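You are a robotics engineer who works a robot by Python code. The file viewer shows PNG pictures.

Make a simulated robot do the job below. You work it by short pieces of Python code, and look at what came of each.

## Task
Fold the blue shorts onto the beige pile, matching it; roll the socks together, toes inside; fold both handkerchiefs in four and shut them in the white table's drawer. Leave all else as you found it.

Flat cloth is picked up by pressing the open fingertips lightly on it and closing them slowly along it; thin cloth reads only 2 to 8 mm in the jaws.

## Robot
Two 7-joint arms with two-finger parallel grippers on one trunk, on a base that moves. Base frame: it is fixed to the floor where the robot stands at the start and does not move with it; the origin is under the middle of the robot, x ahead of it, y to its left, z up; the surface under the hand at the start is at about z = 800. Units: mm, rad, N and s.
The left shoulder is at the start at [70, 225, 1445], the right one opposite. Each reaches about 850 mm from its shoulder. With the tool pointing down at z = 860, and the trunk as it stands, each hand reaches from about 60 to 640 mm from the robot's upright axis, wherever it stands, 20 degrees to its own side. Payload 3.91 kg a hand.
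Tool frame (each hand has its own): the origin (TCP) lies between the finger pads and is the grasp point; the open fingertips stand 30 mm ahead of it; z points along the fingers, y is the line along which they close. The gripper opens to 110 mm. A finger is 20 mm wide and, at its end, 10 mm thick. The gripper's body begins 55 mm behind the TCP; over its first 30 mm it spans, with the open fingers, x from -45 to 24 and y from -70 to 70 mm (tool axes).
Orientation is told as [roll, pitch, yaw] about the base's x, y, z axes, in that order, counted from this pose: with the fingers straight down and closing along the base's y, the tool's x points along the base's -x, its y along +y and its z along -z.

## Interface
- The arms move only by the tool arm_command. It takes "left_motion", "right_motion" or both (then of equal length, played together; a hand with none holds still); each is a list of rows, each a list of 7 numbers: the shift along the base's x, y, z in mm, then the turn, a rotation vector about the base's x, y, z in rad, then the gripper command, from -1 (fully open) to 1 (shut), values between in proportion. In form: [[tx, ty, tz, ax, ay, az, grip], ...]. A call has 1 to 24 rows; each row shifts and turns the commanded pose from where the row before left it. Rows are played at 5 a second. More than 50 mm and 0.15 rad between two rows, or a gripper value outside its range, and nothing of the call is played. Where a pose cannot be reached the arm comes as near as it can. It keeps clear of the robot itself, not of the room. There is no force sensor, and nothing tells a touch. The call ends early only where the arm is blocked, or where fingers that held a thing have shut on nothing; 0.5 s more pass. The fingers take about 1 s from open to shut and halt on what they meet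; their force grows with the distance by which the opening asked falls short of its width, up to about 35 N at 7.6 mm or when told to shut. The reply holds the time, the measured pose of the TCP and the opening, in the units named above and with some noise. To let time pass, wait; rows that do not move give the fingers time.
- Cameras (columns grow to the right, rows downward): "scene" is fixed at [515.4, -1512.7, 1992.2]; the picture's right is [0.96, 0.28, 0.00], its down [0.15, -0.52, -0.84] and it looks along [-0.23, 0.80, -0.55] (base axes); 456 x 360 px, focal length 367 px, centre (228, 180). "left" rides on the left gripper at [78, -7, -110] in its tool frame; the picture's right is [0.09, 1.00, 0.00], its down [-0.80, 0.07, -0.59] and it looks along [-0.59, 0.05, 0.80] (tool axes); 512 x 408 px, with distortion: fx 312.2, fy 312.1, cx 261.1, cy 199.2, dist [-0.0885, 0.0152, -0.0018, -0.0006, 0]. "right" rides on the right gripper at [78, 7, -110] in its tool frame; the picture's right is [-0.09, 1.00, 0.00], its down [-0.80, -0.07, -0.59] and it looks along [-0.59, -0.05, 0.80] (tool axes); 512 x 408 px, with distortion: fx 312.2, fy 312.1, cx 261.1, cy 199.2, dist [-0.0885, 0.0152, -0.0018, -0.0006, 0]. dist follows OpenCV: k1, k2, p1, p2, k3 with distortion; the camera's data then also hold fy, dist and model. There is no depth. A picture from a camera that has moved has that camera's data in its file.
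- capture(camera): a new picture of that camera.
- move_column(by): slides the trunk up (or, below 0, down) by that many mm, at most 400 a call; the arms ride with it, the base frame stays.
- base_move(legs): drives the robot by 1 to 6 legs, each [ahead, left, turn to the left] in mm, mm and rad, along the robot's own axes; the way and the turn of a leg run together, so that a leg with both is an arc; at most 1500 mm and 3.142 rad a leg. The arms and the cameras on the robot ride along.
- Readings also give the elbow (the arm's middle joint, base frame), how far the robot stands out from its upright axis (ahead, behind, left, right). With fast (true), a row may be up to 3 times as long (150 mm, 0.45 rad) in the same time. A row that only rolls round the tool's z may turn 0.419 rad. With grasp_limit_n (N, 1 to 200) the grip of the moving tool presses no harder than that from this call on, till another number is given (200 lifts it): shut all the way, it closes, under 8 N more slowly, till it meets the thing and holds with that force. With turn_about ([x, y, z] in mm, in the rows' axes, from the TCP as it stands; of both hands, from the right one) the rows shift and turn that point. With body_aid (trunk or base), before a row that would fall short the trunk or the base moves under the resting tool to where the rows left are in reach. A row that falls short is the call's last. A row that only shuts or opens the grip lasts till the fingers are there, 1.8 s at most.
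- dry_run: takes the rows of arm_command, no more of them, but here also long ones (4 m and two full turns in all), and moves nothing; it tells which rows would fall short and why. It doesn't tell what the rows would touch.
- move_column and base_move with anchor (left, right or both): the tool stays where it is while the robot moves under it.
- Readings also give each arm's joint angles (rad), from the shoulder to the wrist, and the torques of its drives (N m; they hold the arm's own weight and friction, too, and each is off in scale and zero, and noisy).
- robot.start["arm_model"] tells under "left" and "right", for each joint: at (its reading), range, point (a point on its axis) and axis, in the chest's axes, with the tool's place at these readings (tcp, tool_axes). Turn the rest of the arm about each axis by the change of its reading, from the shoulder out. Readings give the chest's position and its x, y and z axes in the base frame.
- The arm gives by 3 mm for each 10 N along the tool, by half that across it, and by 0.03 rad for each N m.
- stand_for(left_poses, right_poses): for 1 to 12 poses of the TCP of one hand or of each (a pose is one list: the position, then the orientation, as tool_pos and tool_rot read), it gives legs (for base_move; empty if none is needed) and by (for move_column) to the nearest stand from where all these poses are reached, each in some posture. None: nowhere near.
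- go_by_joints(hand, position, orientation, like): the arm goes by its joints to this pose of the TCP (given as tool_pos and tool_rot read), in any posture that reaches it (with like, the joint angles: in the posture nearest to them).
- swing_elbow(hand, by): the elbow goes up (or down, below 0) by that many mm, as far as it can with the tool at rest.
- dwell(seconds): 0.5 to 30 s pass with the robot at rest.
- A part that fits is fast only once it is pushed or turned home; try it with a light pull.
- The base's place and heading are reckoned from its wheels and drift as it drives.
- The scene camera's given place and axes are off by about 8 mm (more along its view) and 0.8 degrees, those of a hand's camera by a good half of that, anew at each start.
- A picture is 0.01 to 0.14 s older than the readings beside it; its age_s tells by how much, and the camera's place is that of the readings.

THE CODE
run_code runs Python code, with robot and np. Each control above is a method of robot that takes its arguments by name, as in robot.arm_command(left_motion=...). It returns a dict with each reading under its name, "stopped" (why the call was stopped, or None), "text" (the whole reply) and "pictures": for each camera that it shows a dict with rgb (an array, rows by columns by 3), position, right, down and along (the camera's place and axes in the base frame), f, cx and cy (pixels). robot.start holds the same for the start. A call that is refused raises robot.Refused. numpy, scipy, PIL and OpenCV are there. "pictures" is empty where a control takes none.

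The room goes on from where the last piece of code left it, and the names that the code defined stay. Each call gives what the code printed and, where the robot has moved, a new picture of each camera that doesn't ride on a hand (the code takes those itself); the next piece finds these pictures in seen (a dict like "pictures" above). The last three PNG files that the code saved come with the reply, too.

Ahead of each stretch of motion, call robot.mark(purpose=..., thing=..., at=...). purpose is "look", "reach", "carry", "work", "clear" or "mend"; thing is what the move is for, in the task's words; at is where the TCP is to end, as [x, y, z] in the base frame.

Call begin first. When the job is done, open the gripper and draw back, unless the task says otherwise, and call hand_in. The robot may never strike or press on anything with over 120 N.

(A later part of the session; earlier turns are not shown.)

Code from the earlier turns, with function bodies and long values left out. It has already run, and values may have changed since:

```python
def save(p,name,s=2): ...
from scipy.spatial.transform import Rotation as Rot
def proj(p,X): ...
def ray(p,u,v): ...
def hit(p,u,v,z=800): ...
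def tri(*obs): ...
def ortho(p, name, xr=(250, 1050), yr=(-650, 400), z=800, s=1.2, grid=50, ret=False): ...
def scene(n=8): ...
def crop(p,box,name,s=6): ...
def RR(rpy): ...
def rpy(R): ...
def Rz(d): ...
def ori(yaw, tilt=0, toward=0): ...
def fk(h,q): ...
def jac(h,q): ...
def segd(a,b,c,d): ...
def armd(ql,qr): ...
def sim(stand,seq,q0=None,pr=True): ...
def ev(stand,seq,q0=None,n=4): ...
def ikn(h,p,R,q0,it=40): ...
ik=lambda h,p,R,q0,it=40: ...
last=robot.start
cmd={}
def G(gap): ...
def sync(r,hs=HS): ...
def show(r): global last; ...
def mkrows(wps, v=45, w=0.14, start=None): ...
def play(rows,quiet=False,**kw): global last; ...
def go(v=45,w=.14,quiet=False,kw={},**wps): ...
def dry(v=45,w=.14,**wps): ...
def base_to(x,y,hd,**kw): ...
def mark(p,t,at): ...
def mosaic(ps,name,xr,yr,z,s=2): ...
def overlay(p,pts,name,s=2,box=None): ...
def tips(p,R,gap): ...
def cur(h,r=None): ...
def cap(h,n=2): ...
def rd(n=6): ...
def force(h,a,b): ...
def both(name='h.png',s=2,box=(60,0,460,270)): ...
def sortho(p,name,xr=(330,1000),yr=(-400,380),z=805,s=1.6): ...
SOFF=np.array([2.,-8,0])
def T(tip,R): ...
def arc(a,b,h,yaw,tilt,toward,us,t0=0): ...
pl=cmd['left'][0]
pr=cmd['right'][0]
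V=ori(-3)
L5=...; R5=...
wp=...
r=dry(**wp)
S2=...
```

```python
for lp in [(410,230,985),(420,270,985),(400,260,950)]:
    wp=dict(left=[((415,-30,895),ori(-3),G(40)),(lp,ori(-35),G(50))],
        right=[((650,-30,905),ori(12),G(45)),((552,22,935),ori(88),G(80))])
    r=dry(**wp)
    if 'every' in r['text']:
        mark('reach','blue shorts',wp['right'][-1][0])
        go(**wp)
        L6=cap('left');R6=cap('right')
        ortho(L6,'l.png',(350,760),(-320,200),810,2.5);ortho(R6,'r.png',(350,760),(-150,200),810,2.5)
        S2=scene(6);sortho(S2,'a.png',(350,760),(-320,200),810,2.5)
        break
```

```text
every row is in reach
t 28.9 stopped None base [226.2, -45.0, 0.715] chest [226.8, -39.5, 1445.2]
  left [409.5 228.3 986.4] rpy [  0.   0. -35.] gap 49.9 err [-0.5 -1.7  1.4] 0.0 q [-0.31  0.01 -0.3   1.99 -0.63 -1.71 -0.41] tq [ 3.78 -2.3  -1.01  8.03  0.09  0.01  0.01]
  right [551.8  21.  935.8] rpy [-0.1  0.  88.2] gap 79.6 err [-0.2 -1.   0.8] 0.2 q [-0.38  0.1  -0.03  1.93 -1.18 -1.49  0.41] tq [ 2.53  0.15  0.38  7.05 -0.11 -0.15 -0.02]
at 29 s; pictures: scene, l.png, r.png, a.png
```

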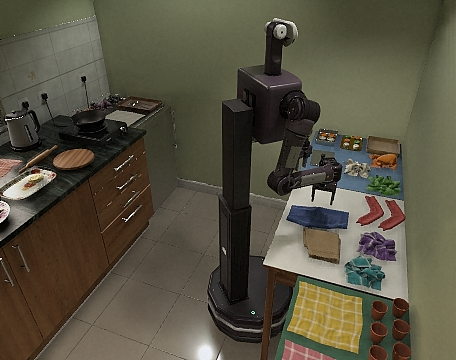

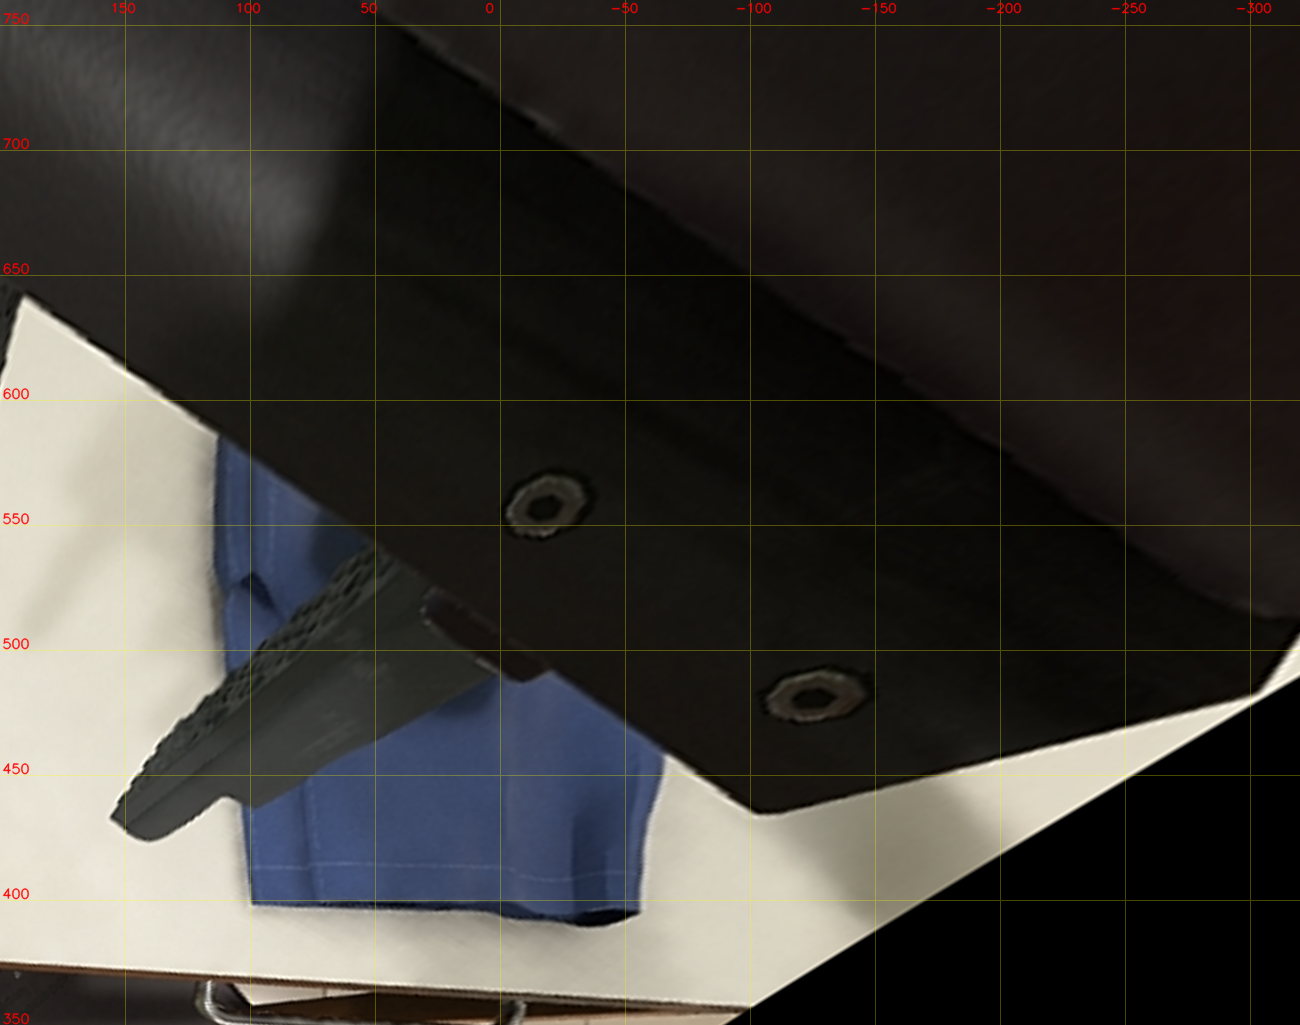

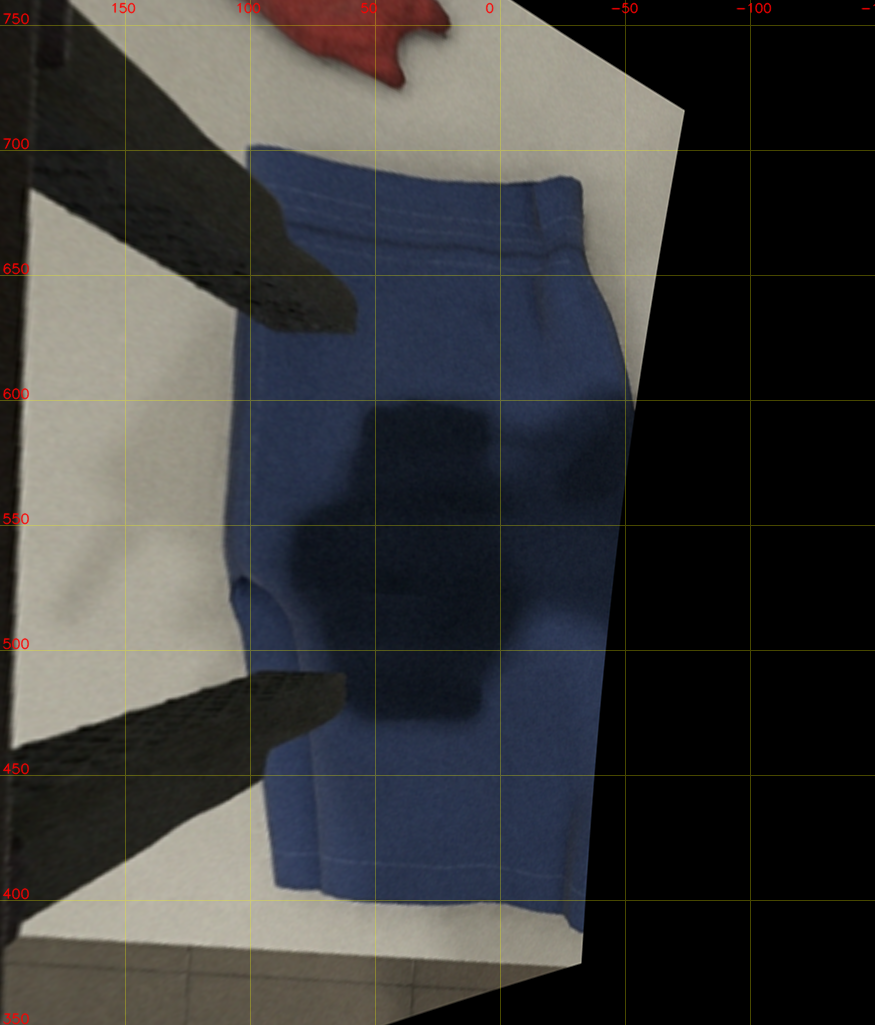

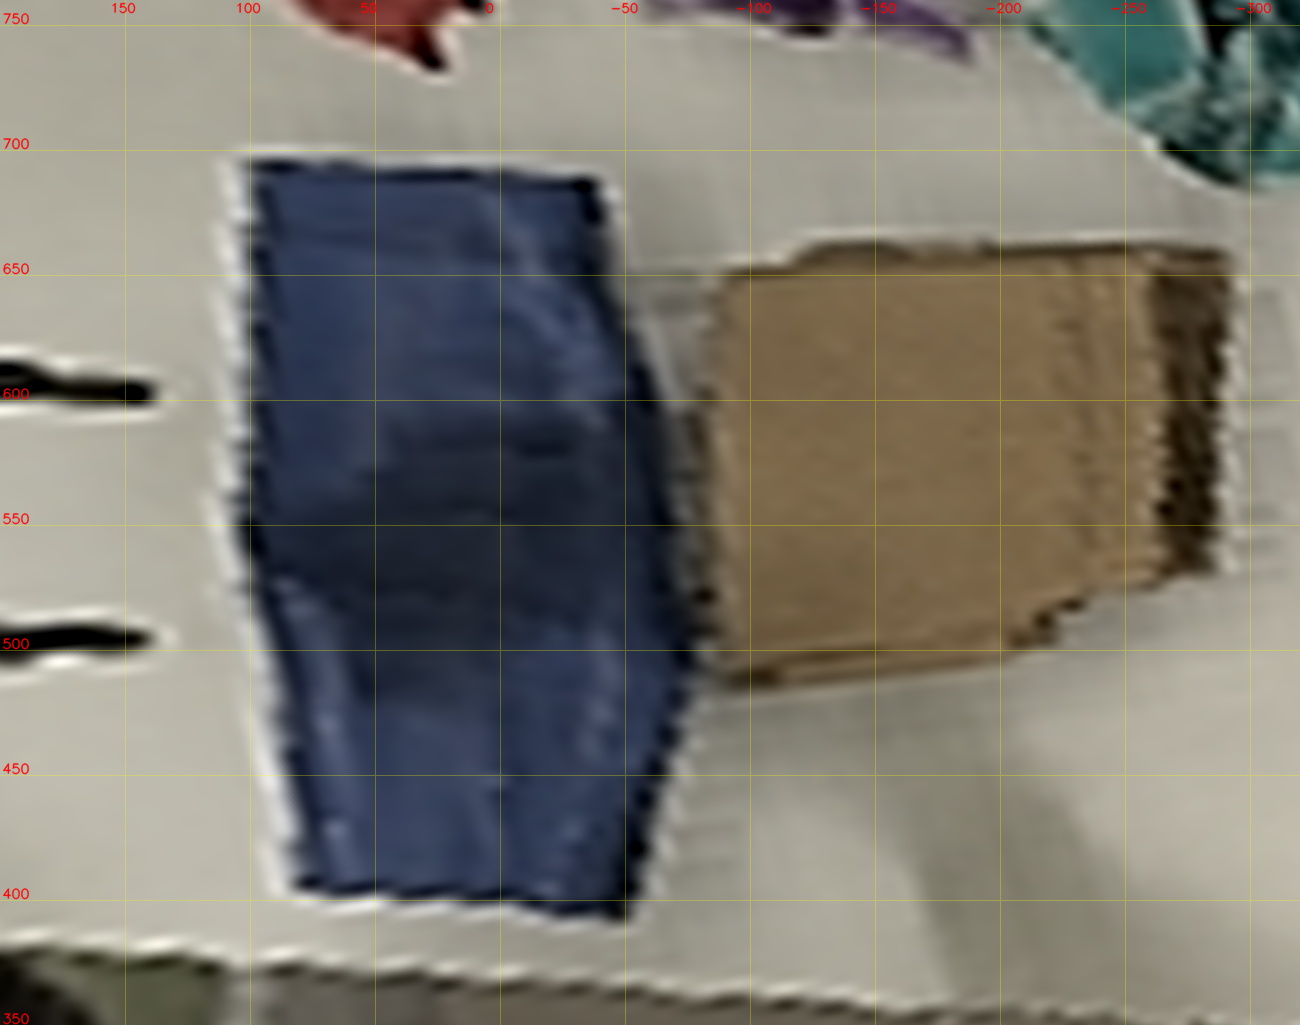

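```python
mark('reach','blue shorts',[546,28,833])
a=go(right=[((546,28,850),ori(86.5),None),((546,28,840),None,None)],quiet=True)
b=go(right=[((546,28,832.5),None,None,2)],quiet=True);print(b['right_tool_pos'],force('right',a,b))
mark('work','blue shorts',[546,28,833])
go(right=[(None,None,G(24),7),(None,None,1,2)])
R7=cap('right');L7=cap('left');save(R7,'r.png');save(L7,'l.png')
S2=scene(6);crop(S2,(270,170,400,270),'a.png',8)
```

```text
[546.2, 26.4, 834.5] [ 0.62  1.25 -4.87]
t 39.3 stopped None base [226.2, -45.0, 0.715] chest [225.8, -40.0, 1445.1]
  left [409.2 227.9 986.5] rpy [  0.1   0.1 -34.9] gap 49.9 err [-0.8 -2.1  1.5] 0.2 q [-0.31  0.02 -0.31  1.99 -0.62 -1.71 -0.41] tq [ 3.39 -2.66 -1.01  7.66 -0.02 -0.06 -0.01]
  right [545.5  28.  836.3] rpy [ 0.1 -0.5 86.6] gap 8.8 err [-0.5  0.   3.8] 0.5 q [-0.21  0.44 -0.49  1.62 -0.67 -1.12  0.42] tq [ 2.91  3.16  1.66  3.72  0.18 -0.2  -0.01]
at 39 s; pictures: scene, r.png, l.png, a.png
```

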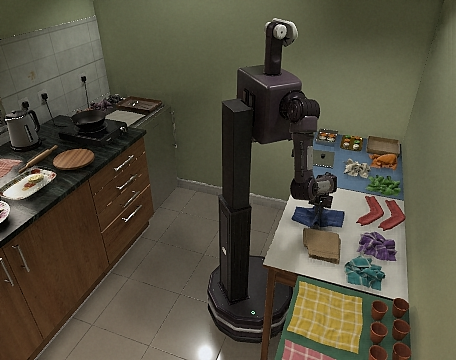

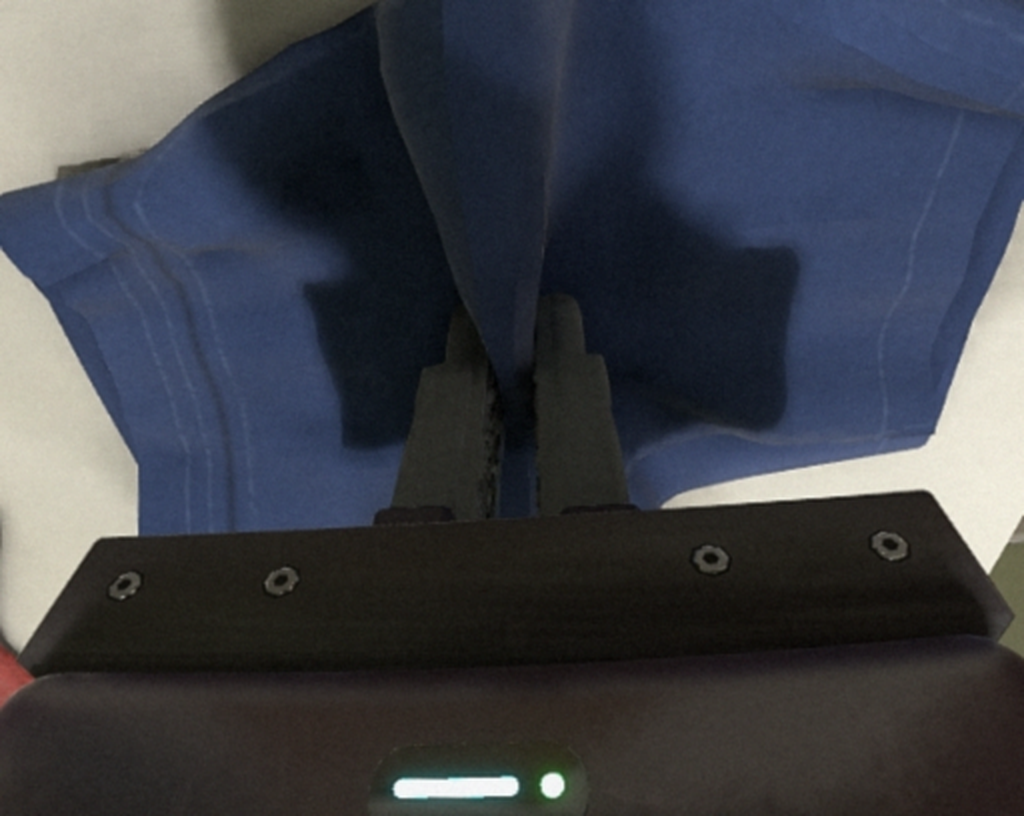

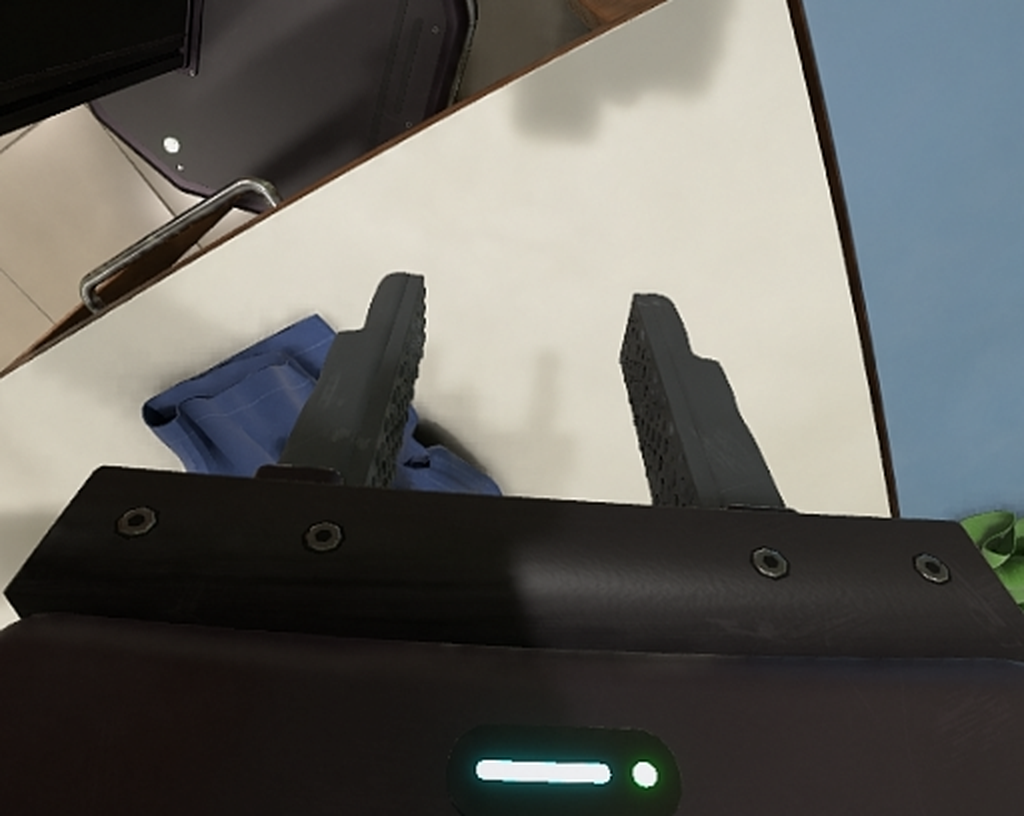

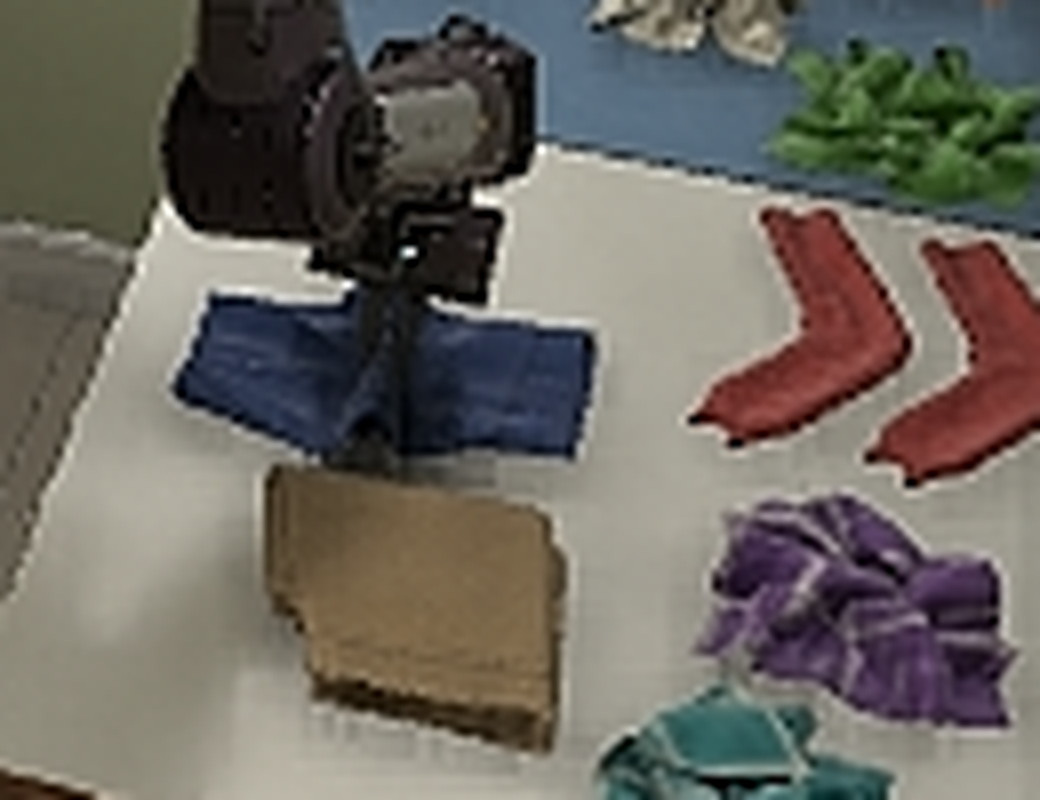

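```python
mark('carry','blue shorts',[546,28,885])
go(right=[((546,28,885),None,None,4)])
R7=cap('right');L7=cap('left');save(R7,'r.png');crop(L7,(40,120,290,260),'l.png',4)
S2=scene(6);crop(S2,(270,170,400,270),'a.png',8)
```

```text
t 40.5 stopped None base [226.2, -45.0, 0.715] chest [226.7, -39.9, 1445.0]
  left [409.5 227.8 986.6] rpy [  0.1   0.1 -34.9] gap 49.9 err [-0.5 -2.2  1.6] 0.2 q [-0.31  0.02 -0.31  1.99 -0.62 -1.71 -0.41] tq [ 3.67 -2.48 -1.05  7.41 -0.01 -0.05 -0.03]
  right [545.7  26.5 885.9] rpy [ 0.1 -0.2 86.6] gap 8.1 err [-0.3 -1.5  0.9] 0.3 q [-0.3   0.36 -0.31  1.79 -0.89 -1.27  0.48] tq [ 4.32  1.46  1.24  6.62 -0.1  -0.1   0.03]
at 41 s; pictures: scene, r.png, l.png, a.png
```

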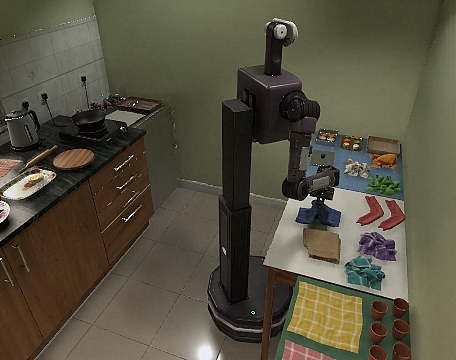

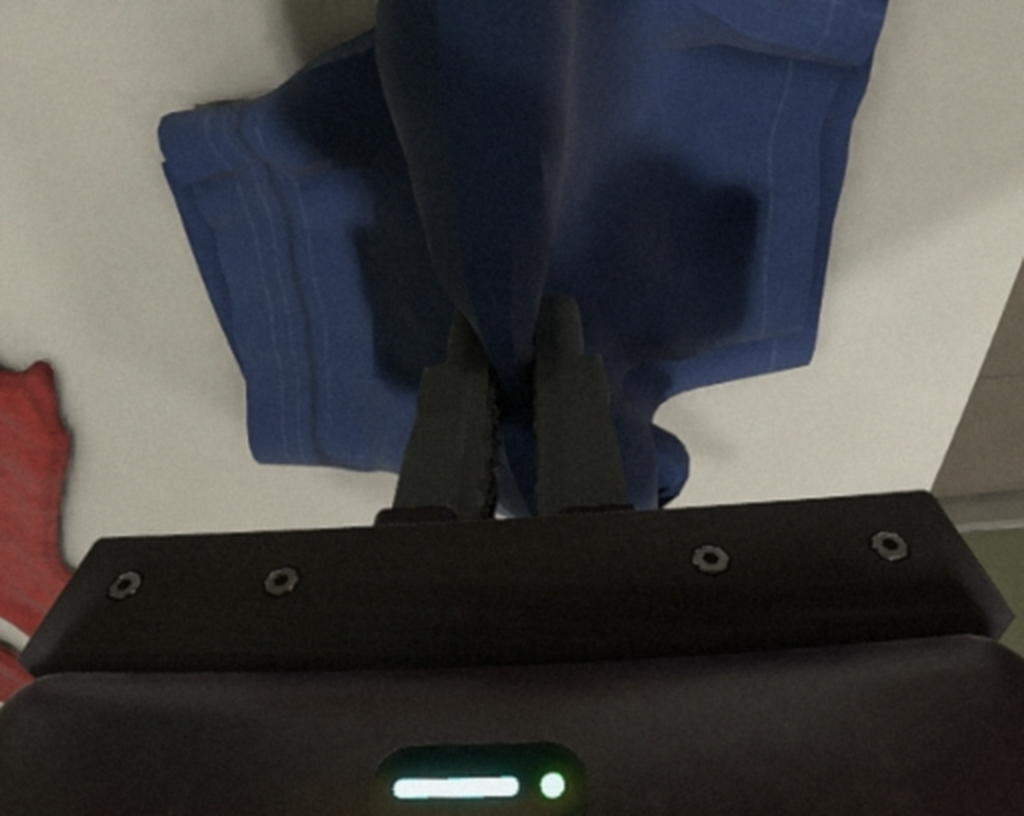

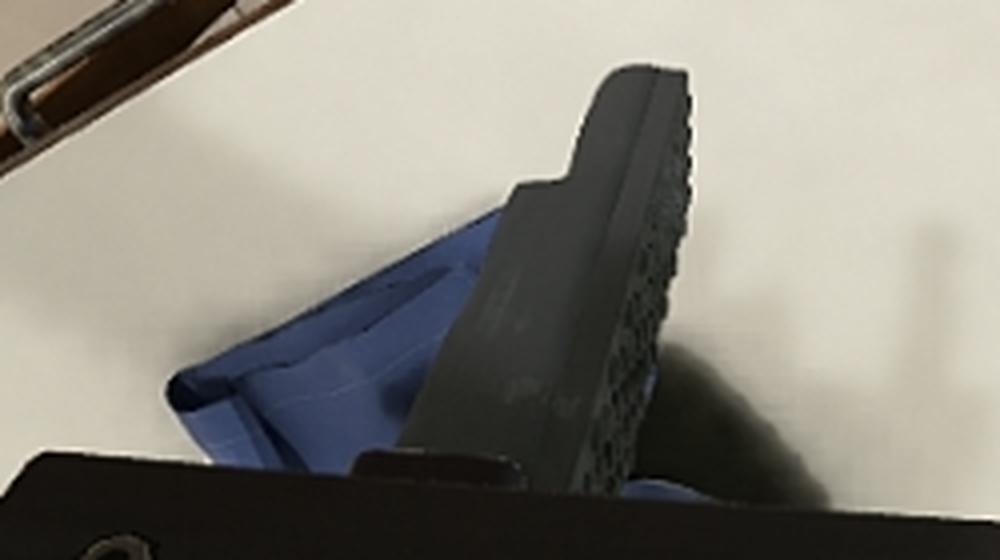

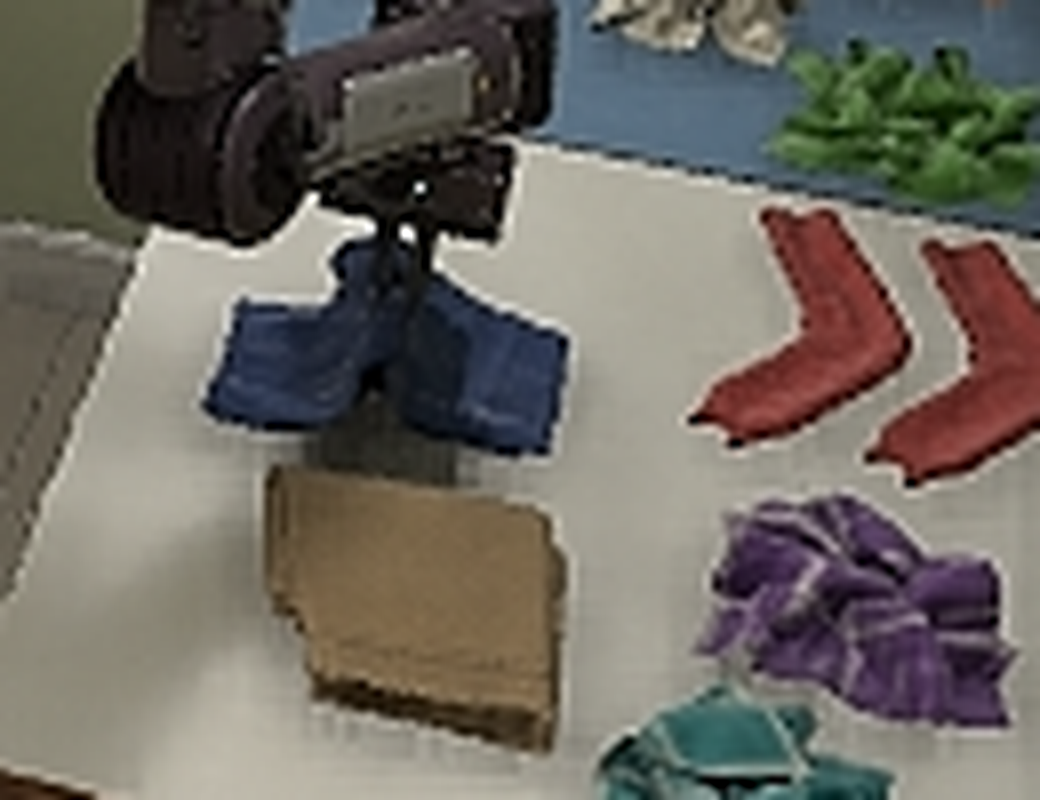

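```python
wp=dict(right=[((548,26,985),ori(86.5),None,4),((560,-30,1005),ori(65),None),((574,-170,1005),ori(20),None),((578,-262,1000),ori(1.5),None)])
r=dry(v=35,**wp)
if 'every' in r['text']:
    mark('carry','blue shorts',wp['right'][-1][0])
    go(v=35,**wp)
    R7=cap('right');save(R7,'r.png');ortho(R7,'o.png',(450,760),(-400,-50),828,3)
    S2=scene(6);crop(S2,(270,170,400,270),'a.png',8)
```

```text
every row is in reach
t 47.0 stopped None base [226.2, -45.0, 0.715] chest [227.6, -41.7, 1444.9]
  left [410.  227.3 986.5] rpy [  0.1   0.2 -34.9] gap 49.9 err [ 0.  -2.7  1.5] 0.3 q [-0.31  0.01 -0.3   1.99 -0.63 -1.71 -0.41] tq [ 3.47 -2.55 -0.62  7.49 -0.02 -0.05 -0.07]
  right [ 577.5 -263.6 1000.3] rpy [-0.2  0.   1.6] gap 7.5 err [-0.5 -1.6  0.3] 0.2 q [ 0.51  1.92 -1.76  2.3  -0.36 -0.39  2.33] tq [-0.23  9.54  1.41  2.7   0.03 -0.12 -0.03]
at 49 s; pictures: scene, r.png, o.png, a.png
```

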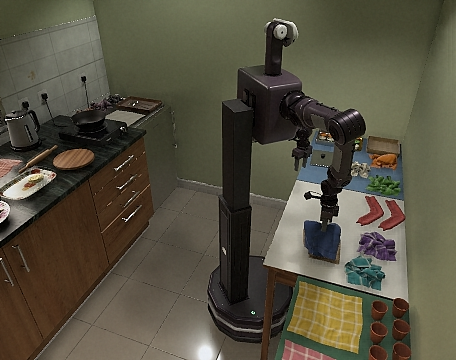

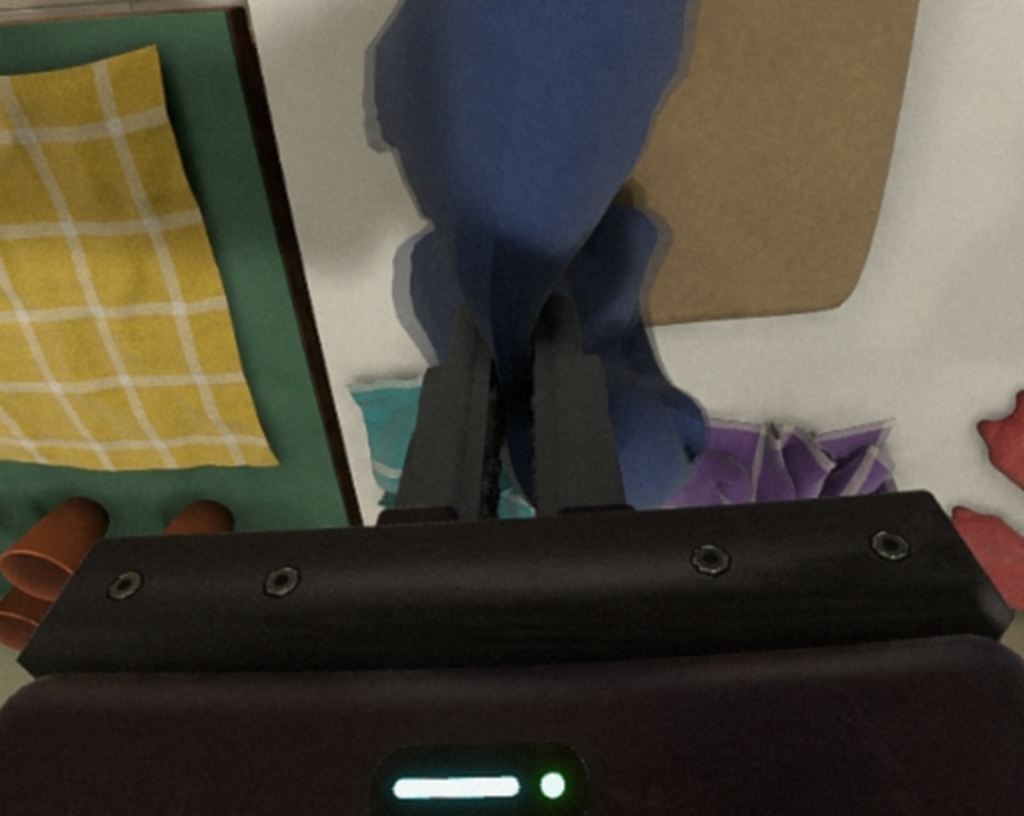

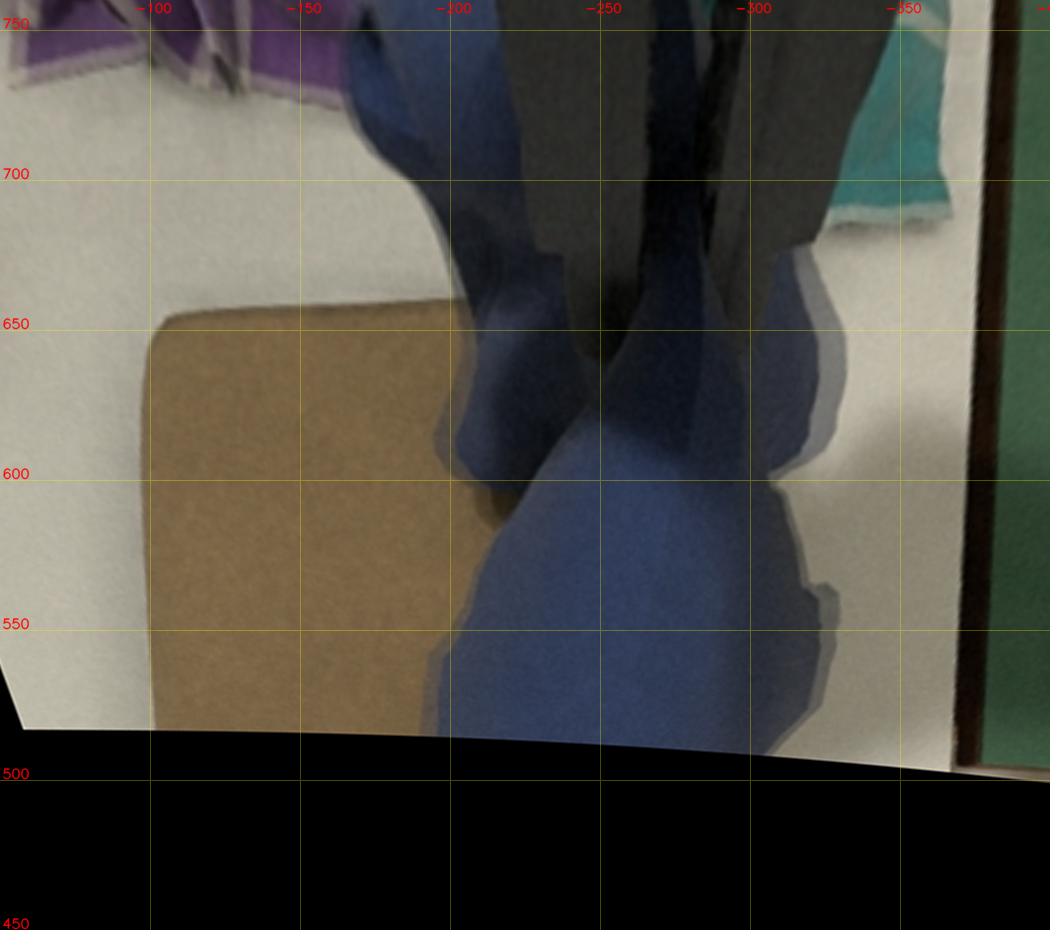

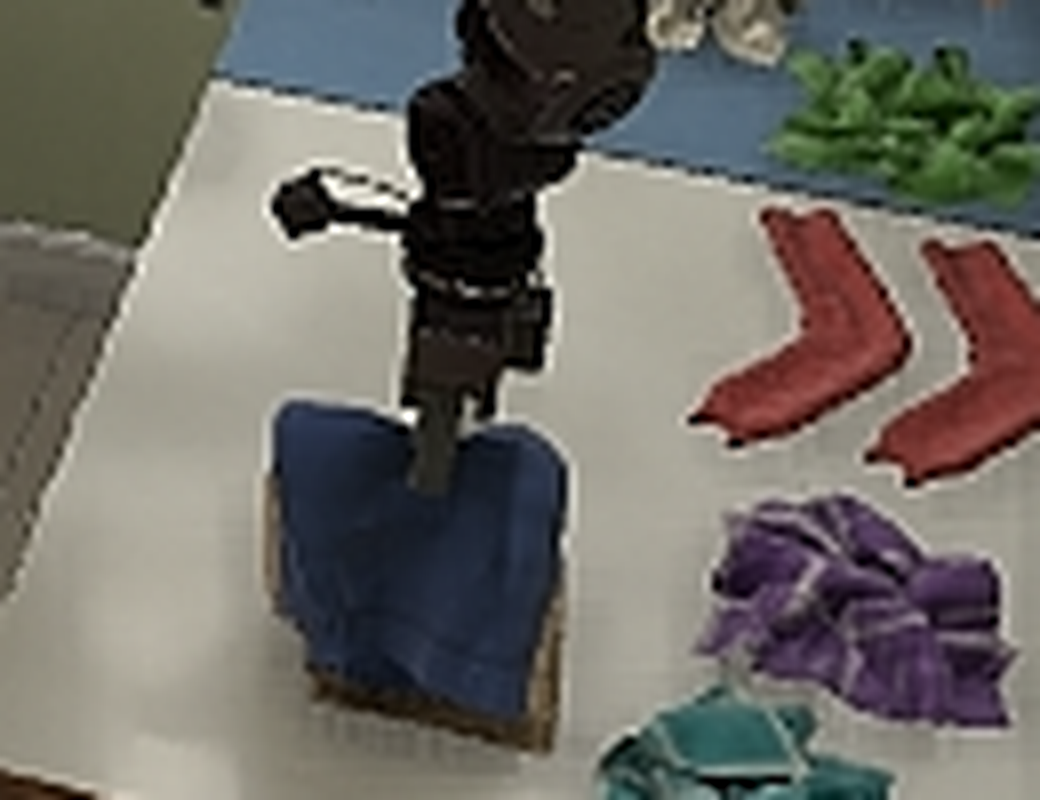

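```python
def hity(p,u,v,y):
    d=ray(p,u,v);return p['position']+d*(y-p['position'][1])/d[1]
S2=scene(8);q=dict(S2);q['position']=S2['position']+SOFF
print('tip',hity(q,323.3,231.2,-272-8))
for uv in [(334.6,259.6),(310,252),(305,221),(340.3,226),(322,255)]:print(uv,hity(q,*uv,-290))
crop(S2,(290,205,360,275),'a.png',14)
R7=cap('right',1);save(R7,'r.png')
def lay(pts,x=578,yaw=1.5):
    return [(T((x,y,z),ori(yaw,t,90+yaw)),ori(yaw,t,90+yaw),None) for y,z,t in pts]
wp=dict(right=lay([(-296,955,0),(-294,932,0),(-250,925,14),(-205,905,30),(-170,875,45),(-146,848,55)]))
r=dry(v=25,**wp)
```

```text
tip [ 573.02 -280.    966.87]
(334.6, 259.6) [ 641.01 -290.    829.48]
(310, 252) [ 533.37 -290.    845.37]
(305, 221) [ 492.68 -290.   1011.55]
(340.3, 226) [ 634.43 -290.   1018.11]
(322, 255) [ 585.59 -290.    841.69]
right hand would fall short: row 9, 10, 11, 12, 13, 14 (row 9: joint 5, 7 at its end (1 is at the shoulder); short by 20.0 mm and 0.105 rad; another posture of the arm reaches the last pose; with body_aid the robot looks for a place from which the rows are in reach)
at 52 s; pictures: scene, a.png, r.png
```

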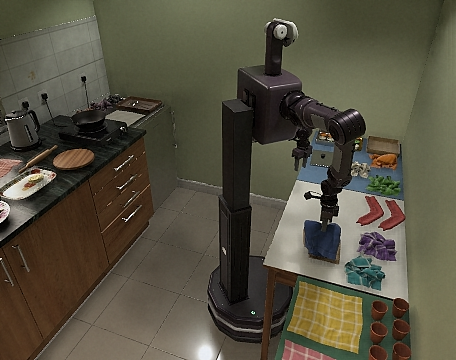

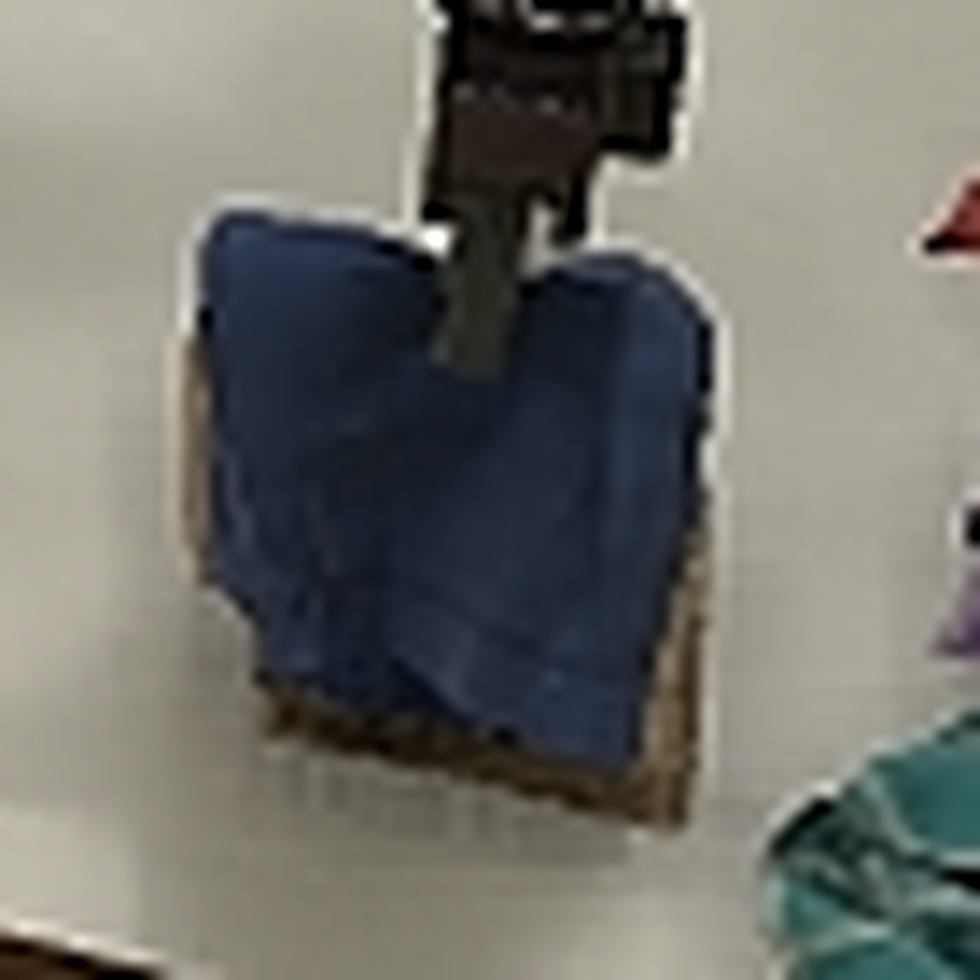

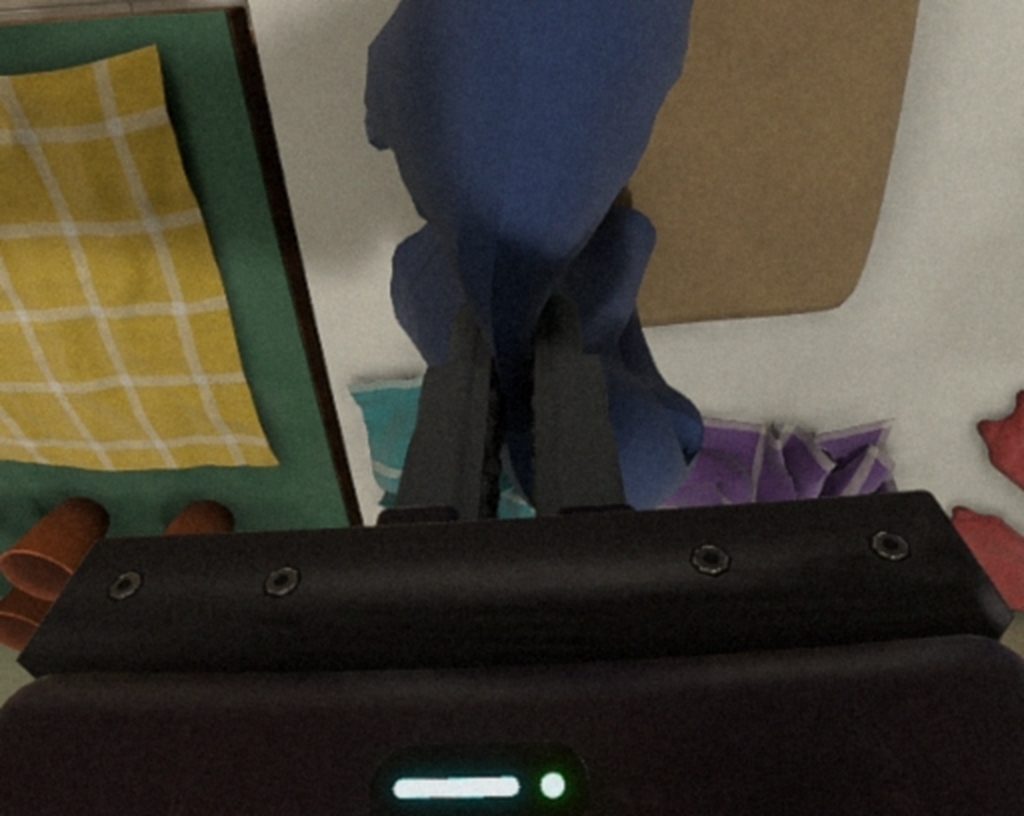

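```python
def simq(h,q,stands,poses,n=6,pr=True):
    # follow the poses while the stand goes through 'stands' (same length), from joints q
    q=np.array(q,float);out=[]
    prev=None
    for st,(p,R) in zip(stands,poses):
        bx,by,hd,cz=st;Rc=Rz(hd);C=np.array([bx,by,cz])+Rc@[5,4,0]
        p1=Rc.T@(np.array(p)-C);R1=Rc.T@R
        pa,Ra,_,_=fk(h,q);rv=Rot.from_matrix(R1@Ra.T).as_rotvec()
        for u in np.linspace(1/n,1,n):
            q,ep,er=ikn(h,pa+(p1-pa)*u,Rot.from_rotvec(rv*u).as_matrix()@Ra,q,9 if u<1 else 14)
        out.append((q.copy(),ep,er))
        if pr:print('  ',st,q,'e=%.0f,%.0f'%(ep,er))
    return out
q=last['right_joint angles']
for st in [(226,-45,41,1445),(226,-45,0,1445),(180,-45,0,1445),(226,-45,-15,1445)]:
    print(st)
    ps=[tuple(cmd['right'][:2])]+[w[:2] for w in wp['right']]
    simq('right',q,[st]*len(ps),ps)
for t in (25,35,45):
    w2=dict(right=lay([(-296,955,0),(-294,932,0),(-250,925,t*.2),(-205,905,t*.5),(-170,875,t*.8),(-146,848,t)]));print(t);dry(v=25,**w2)
```

```text
(226, -45, 41, 1445)
   (226, -45, 41, 1445) [ 0.4   1.9  -1.66  2.29 -0.35 -0.38  2.36] e=0,0
   (226, -45, 41, 1445) [ 0.28  1.89 -1.67  2.21 -0.2  -0.32  2.29] e=0,0
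   (226, -45, 41, 1445) [ 0.22  1.81 -1.64  2.14 -0.17 -0.33  2.3 ] e=0,0
   (226, -45, 41, 1445) [ 0.34  1.54 -1.44  2.15 -0.82 -0.66  2.71] e=0,0
   (226, -45, 41, 1445) [ 0.15  1.09 -1.03  1.87 -1.45 -0.84  2.98] e=19,4
   (226, -45, 41, 1445) [ 0.64  0.73 -1.63  1.34 -1.45 -0.6   2.98] e=58,10
   (226, -45, 41, 1445) [ 0.71 -0.07 -2.55  0.37 -1.45  0.3   2.98] e=58,6
(226, -45, 0, 1445)
   (226, -45, 0, 1445) [ 1.    0.99 -1.55  1.96 -1.25 -0.45  2.44] e=0,0
   (226, -45, 0, 1445) [ 1.23  1.05 -1.87  1.94 -1.06 -0.37  2.37] e=0,0
   (226, -45, 0, 1445) [ 1.34  0.97 -2.1   1.89 -0.91 -0.33  2.39] e=0,0
   (226, -45, 0, 1445) [ 1.35  0.56 -2.15  1.79 -1.16 -0.41  2.81] e=0,0
   (226, -45, 0, 1445) [ 1.19  0.15 -2.12  1.41 -1.45 -0.39  2.98] e=8,1
   (226, -45, 0, 1445) [ 1.06 -0.38 -2.55  0.82 -1.45  0.    2.98] e=11,2
   (226, -45, 0, 1445) [ 0.95 -0.38 -2.55  0.72 -1.45 -0.11  2.97] e=33,11
(180, -45, 0, 1445)
   (180, -45, 0, 1445) [ 1.08  0.91 -1.57  1.8  -1.25 -0.38  2.38] e=0,0
   (180, -45, 0, 1445) [ 1.32  0.95 -1.93  1.79 -1.05 -0.26  2.35] e=0,0
   (180, -45, 0, 1445) [ 1.41  0.86 -2.14  1.75 -0.91 -0.22  2.39] e=0,0
   (180, -45, 0, 1445) [ 1.4   0.5  -2.17  1.65 -1.13 -0.3   2.73] e=0,0
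   (180, -45, 0, 1445) [ 1.28  0.06 -2.22  1.3  -1.37 -0.25  2.93] e=0,0
   (180, -45, 0, 1445) [ 1.06 -0.38 -2.55  0.71 -1.45  0.    2.88] e=3,2
   (180, -45, 0, 1445) [ 0.62 -0.33 -1.19  0.26 -0.66 -1.66  1.62] e=0,0
(226, -45, -15, 1445)
   (226, -45, -15, 1445) [ 1.23  0.61 -1.77  1.76 -1.23 -0.34  2.4 ] e=0,0
   (226, -45, -15, 1445) [ 1.45  0.6  -2.11  1.76 -0.99 -0.2   2.4 ] e=0,0
   (226, -45, -15, 1445) [ 1.45  0.54 -2.19  1.7  -0.9  -0.18  2.41] e=0,0
   (226, -45, -15, 1445) [ 1.39  0.21 -2.18  1.59 -1.16 -0.29  2.71] e=0,0
   (226, -45, -15, 1445) [ 1.24 -0.21 -2.25  1.21 -1.4  -0.27  2.87] e=0,0
   (226, -45, -15, 1445) [ 0.63 -0.38 -1.25  0.4  -1.45 -1.61  2.25] e=22,1
   (226, -45, -15, 1445) [ 0.46 -0.38 -1.52  0.46 -0.   -1.74  1.02] e=4,0
25
every row is in reach
35
right hand would fall short: row 10, 11, 12, 13 (row 10: joint 5, 7 at its end (1 is at the shoulder); short by 5.0 mm and 0.017 rad; another posture of the arm reaches the last pose; with body_aid the robot looks for a place from which the rows are in reach)
45
right hand would fall short: row 9, 10, 11, 12, 13 (row 9: joint 5, 7 at its end (1 is at the shoulder); short by 13.0 mm and 0.07 rad; another posture of the arm reaches the last pose; with body_aid the robot looks for a place from which the rows are in reach)
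at 52 s; pictures: scene
```

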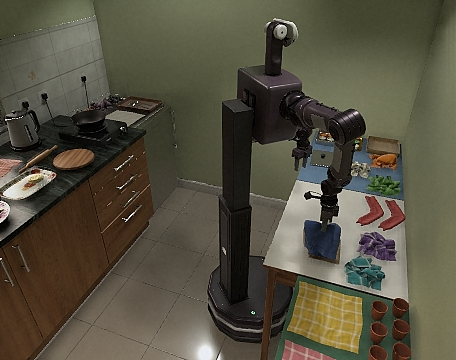

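```python
t=26
wp=dict(right=lay([(-306,965,0),(-304,942,0),(-258,936,4),(-212,914,12),(-175,882,20),(-152,856,t)]))
r=dry(v=22,**wp)
if 'every' in r['text']:
    mark('carry','blue shorts',wp['right'][-1][0])
    go(v=22,**wp)
    R7=cap('right');save(R7,'r.png');ortho(R7,'o.png',(450,760),(-350,-30),838,3)
    S2=scene(6);crop(S2,(290,205,360,275),'a.png',14)
```

```text
right hand would fall short: row 16 (row 16: joint 5, 7 at its end (1 is at the shoulder); short by 9.0 mm and 0.035 rad; another posture of the arm reaches the last pose; with body_aid the robot looks for a place from which the rows are in reach)
at 52 s; pictures: scene
```

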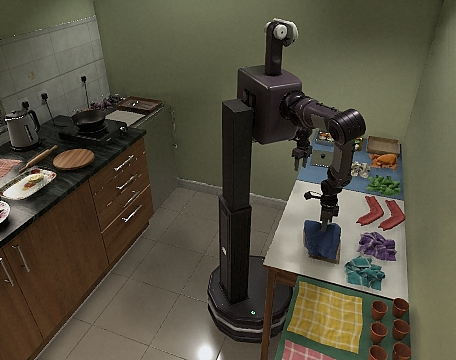

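```python
for t in (23,20,17):
    pts=[(-306,965,0),(-304,942,0),(-258,936,t*.2),(-212,914,t*.5),(-175,882,t*.8),(-152,856,t)]
    wp=dict(right=lay(pts))
    r=dry(v=25,right=lay(pts+[(-147,846,t),(-125,862,t-4),(-100,900,5)]))
    if 'every' in r['text']:
        mark('carry','blue shorts',wp['right'][-1][0])
        go(v=25,**wp)
        R7=cap('right');save(R7,'r.png');ortho(R7,'o.png',(450,760),(-350,-30),838,3)
        S2=scene(6);crop(S2,(290,205,360,275),'a.png',14)
        break
```

```text
every row is in reach
t 55.5 stopped None base [226.2, -45.0, 0.715] chest [227.7, -40.4, 1444.8]
  left [410.  227.4 986.5] rpy [  0.1   0.1 -34.9] gap 49.9 err [ 0.  -2.6  1.5] 0.2 q [-0.31  0.   -0.29  1.98 -0.68 -1.72 -0.37] tq [ 3.25 -2.69 -1.12  7.67 -0.02 -0.06  0.  ]
  right [ 578.1 -142.1  883.6] rpy [-22.8  -0.1   1.5] gap 7.5 err [ 0.4 -1.8 -0. ] 0.2 q [ 0.28  0.93 -1.15  1.74 -1.4  -0.87  3.01] tq [ 7.22  6.7   3.97  4.   -0.59 -0.04 -0.02]
at 56 s; pictures: scene, r.png, o.png, a.png
```

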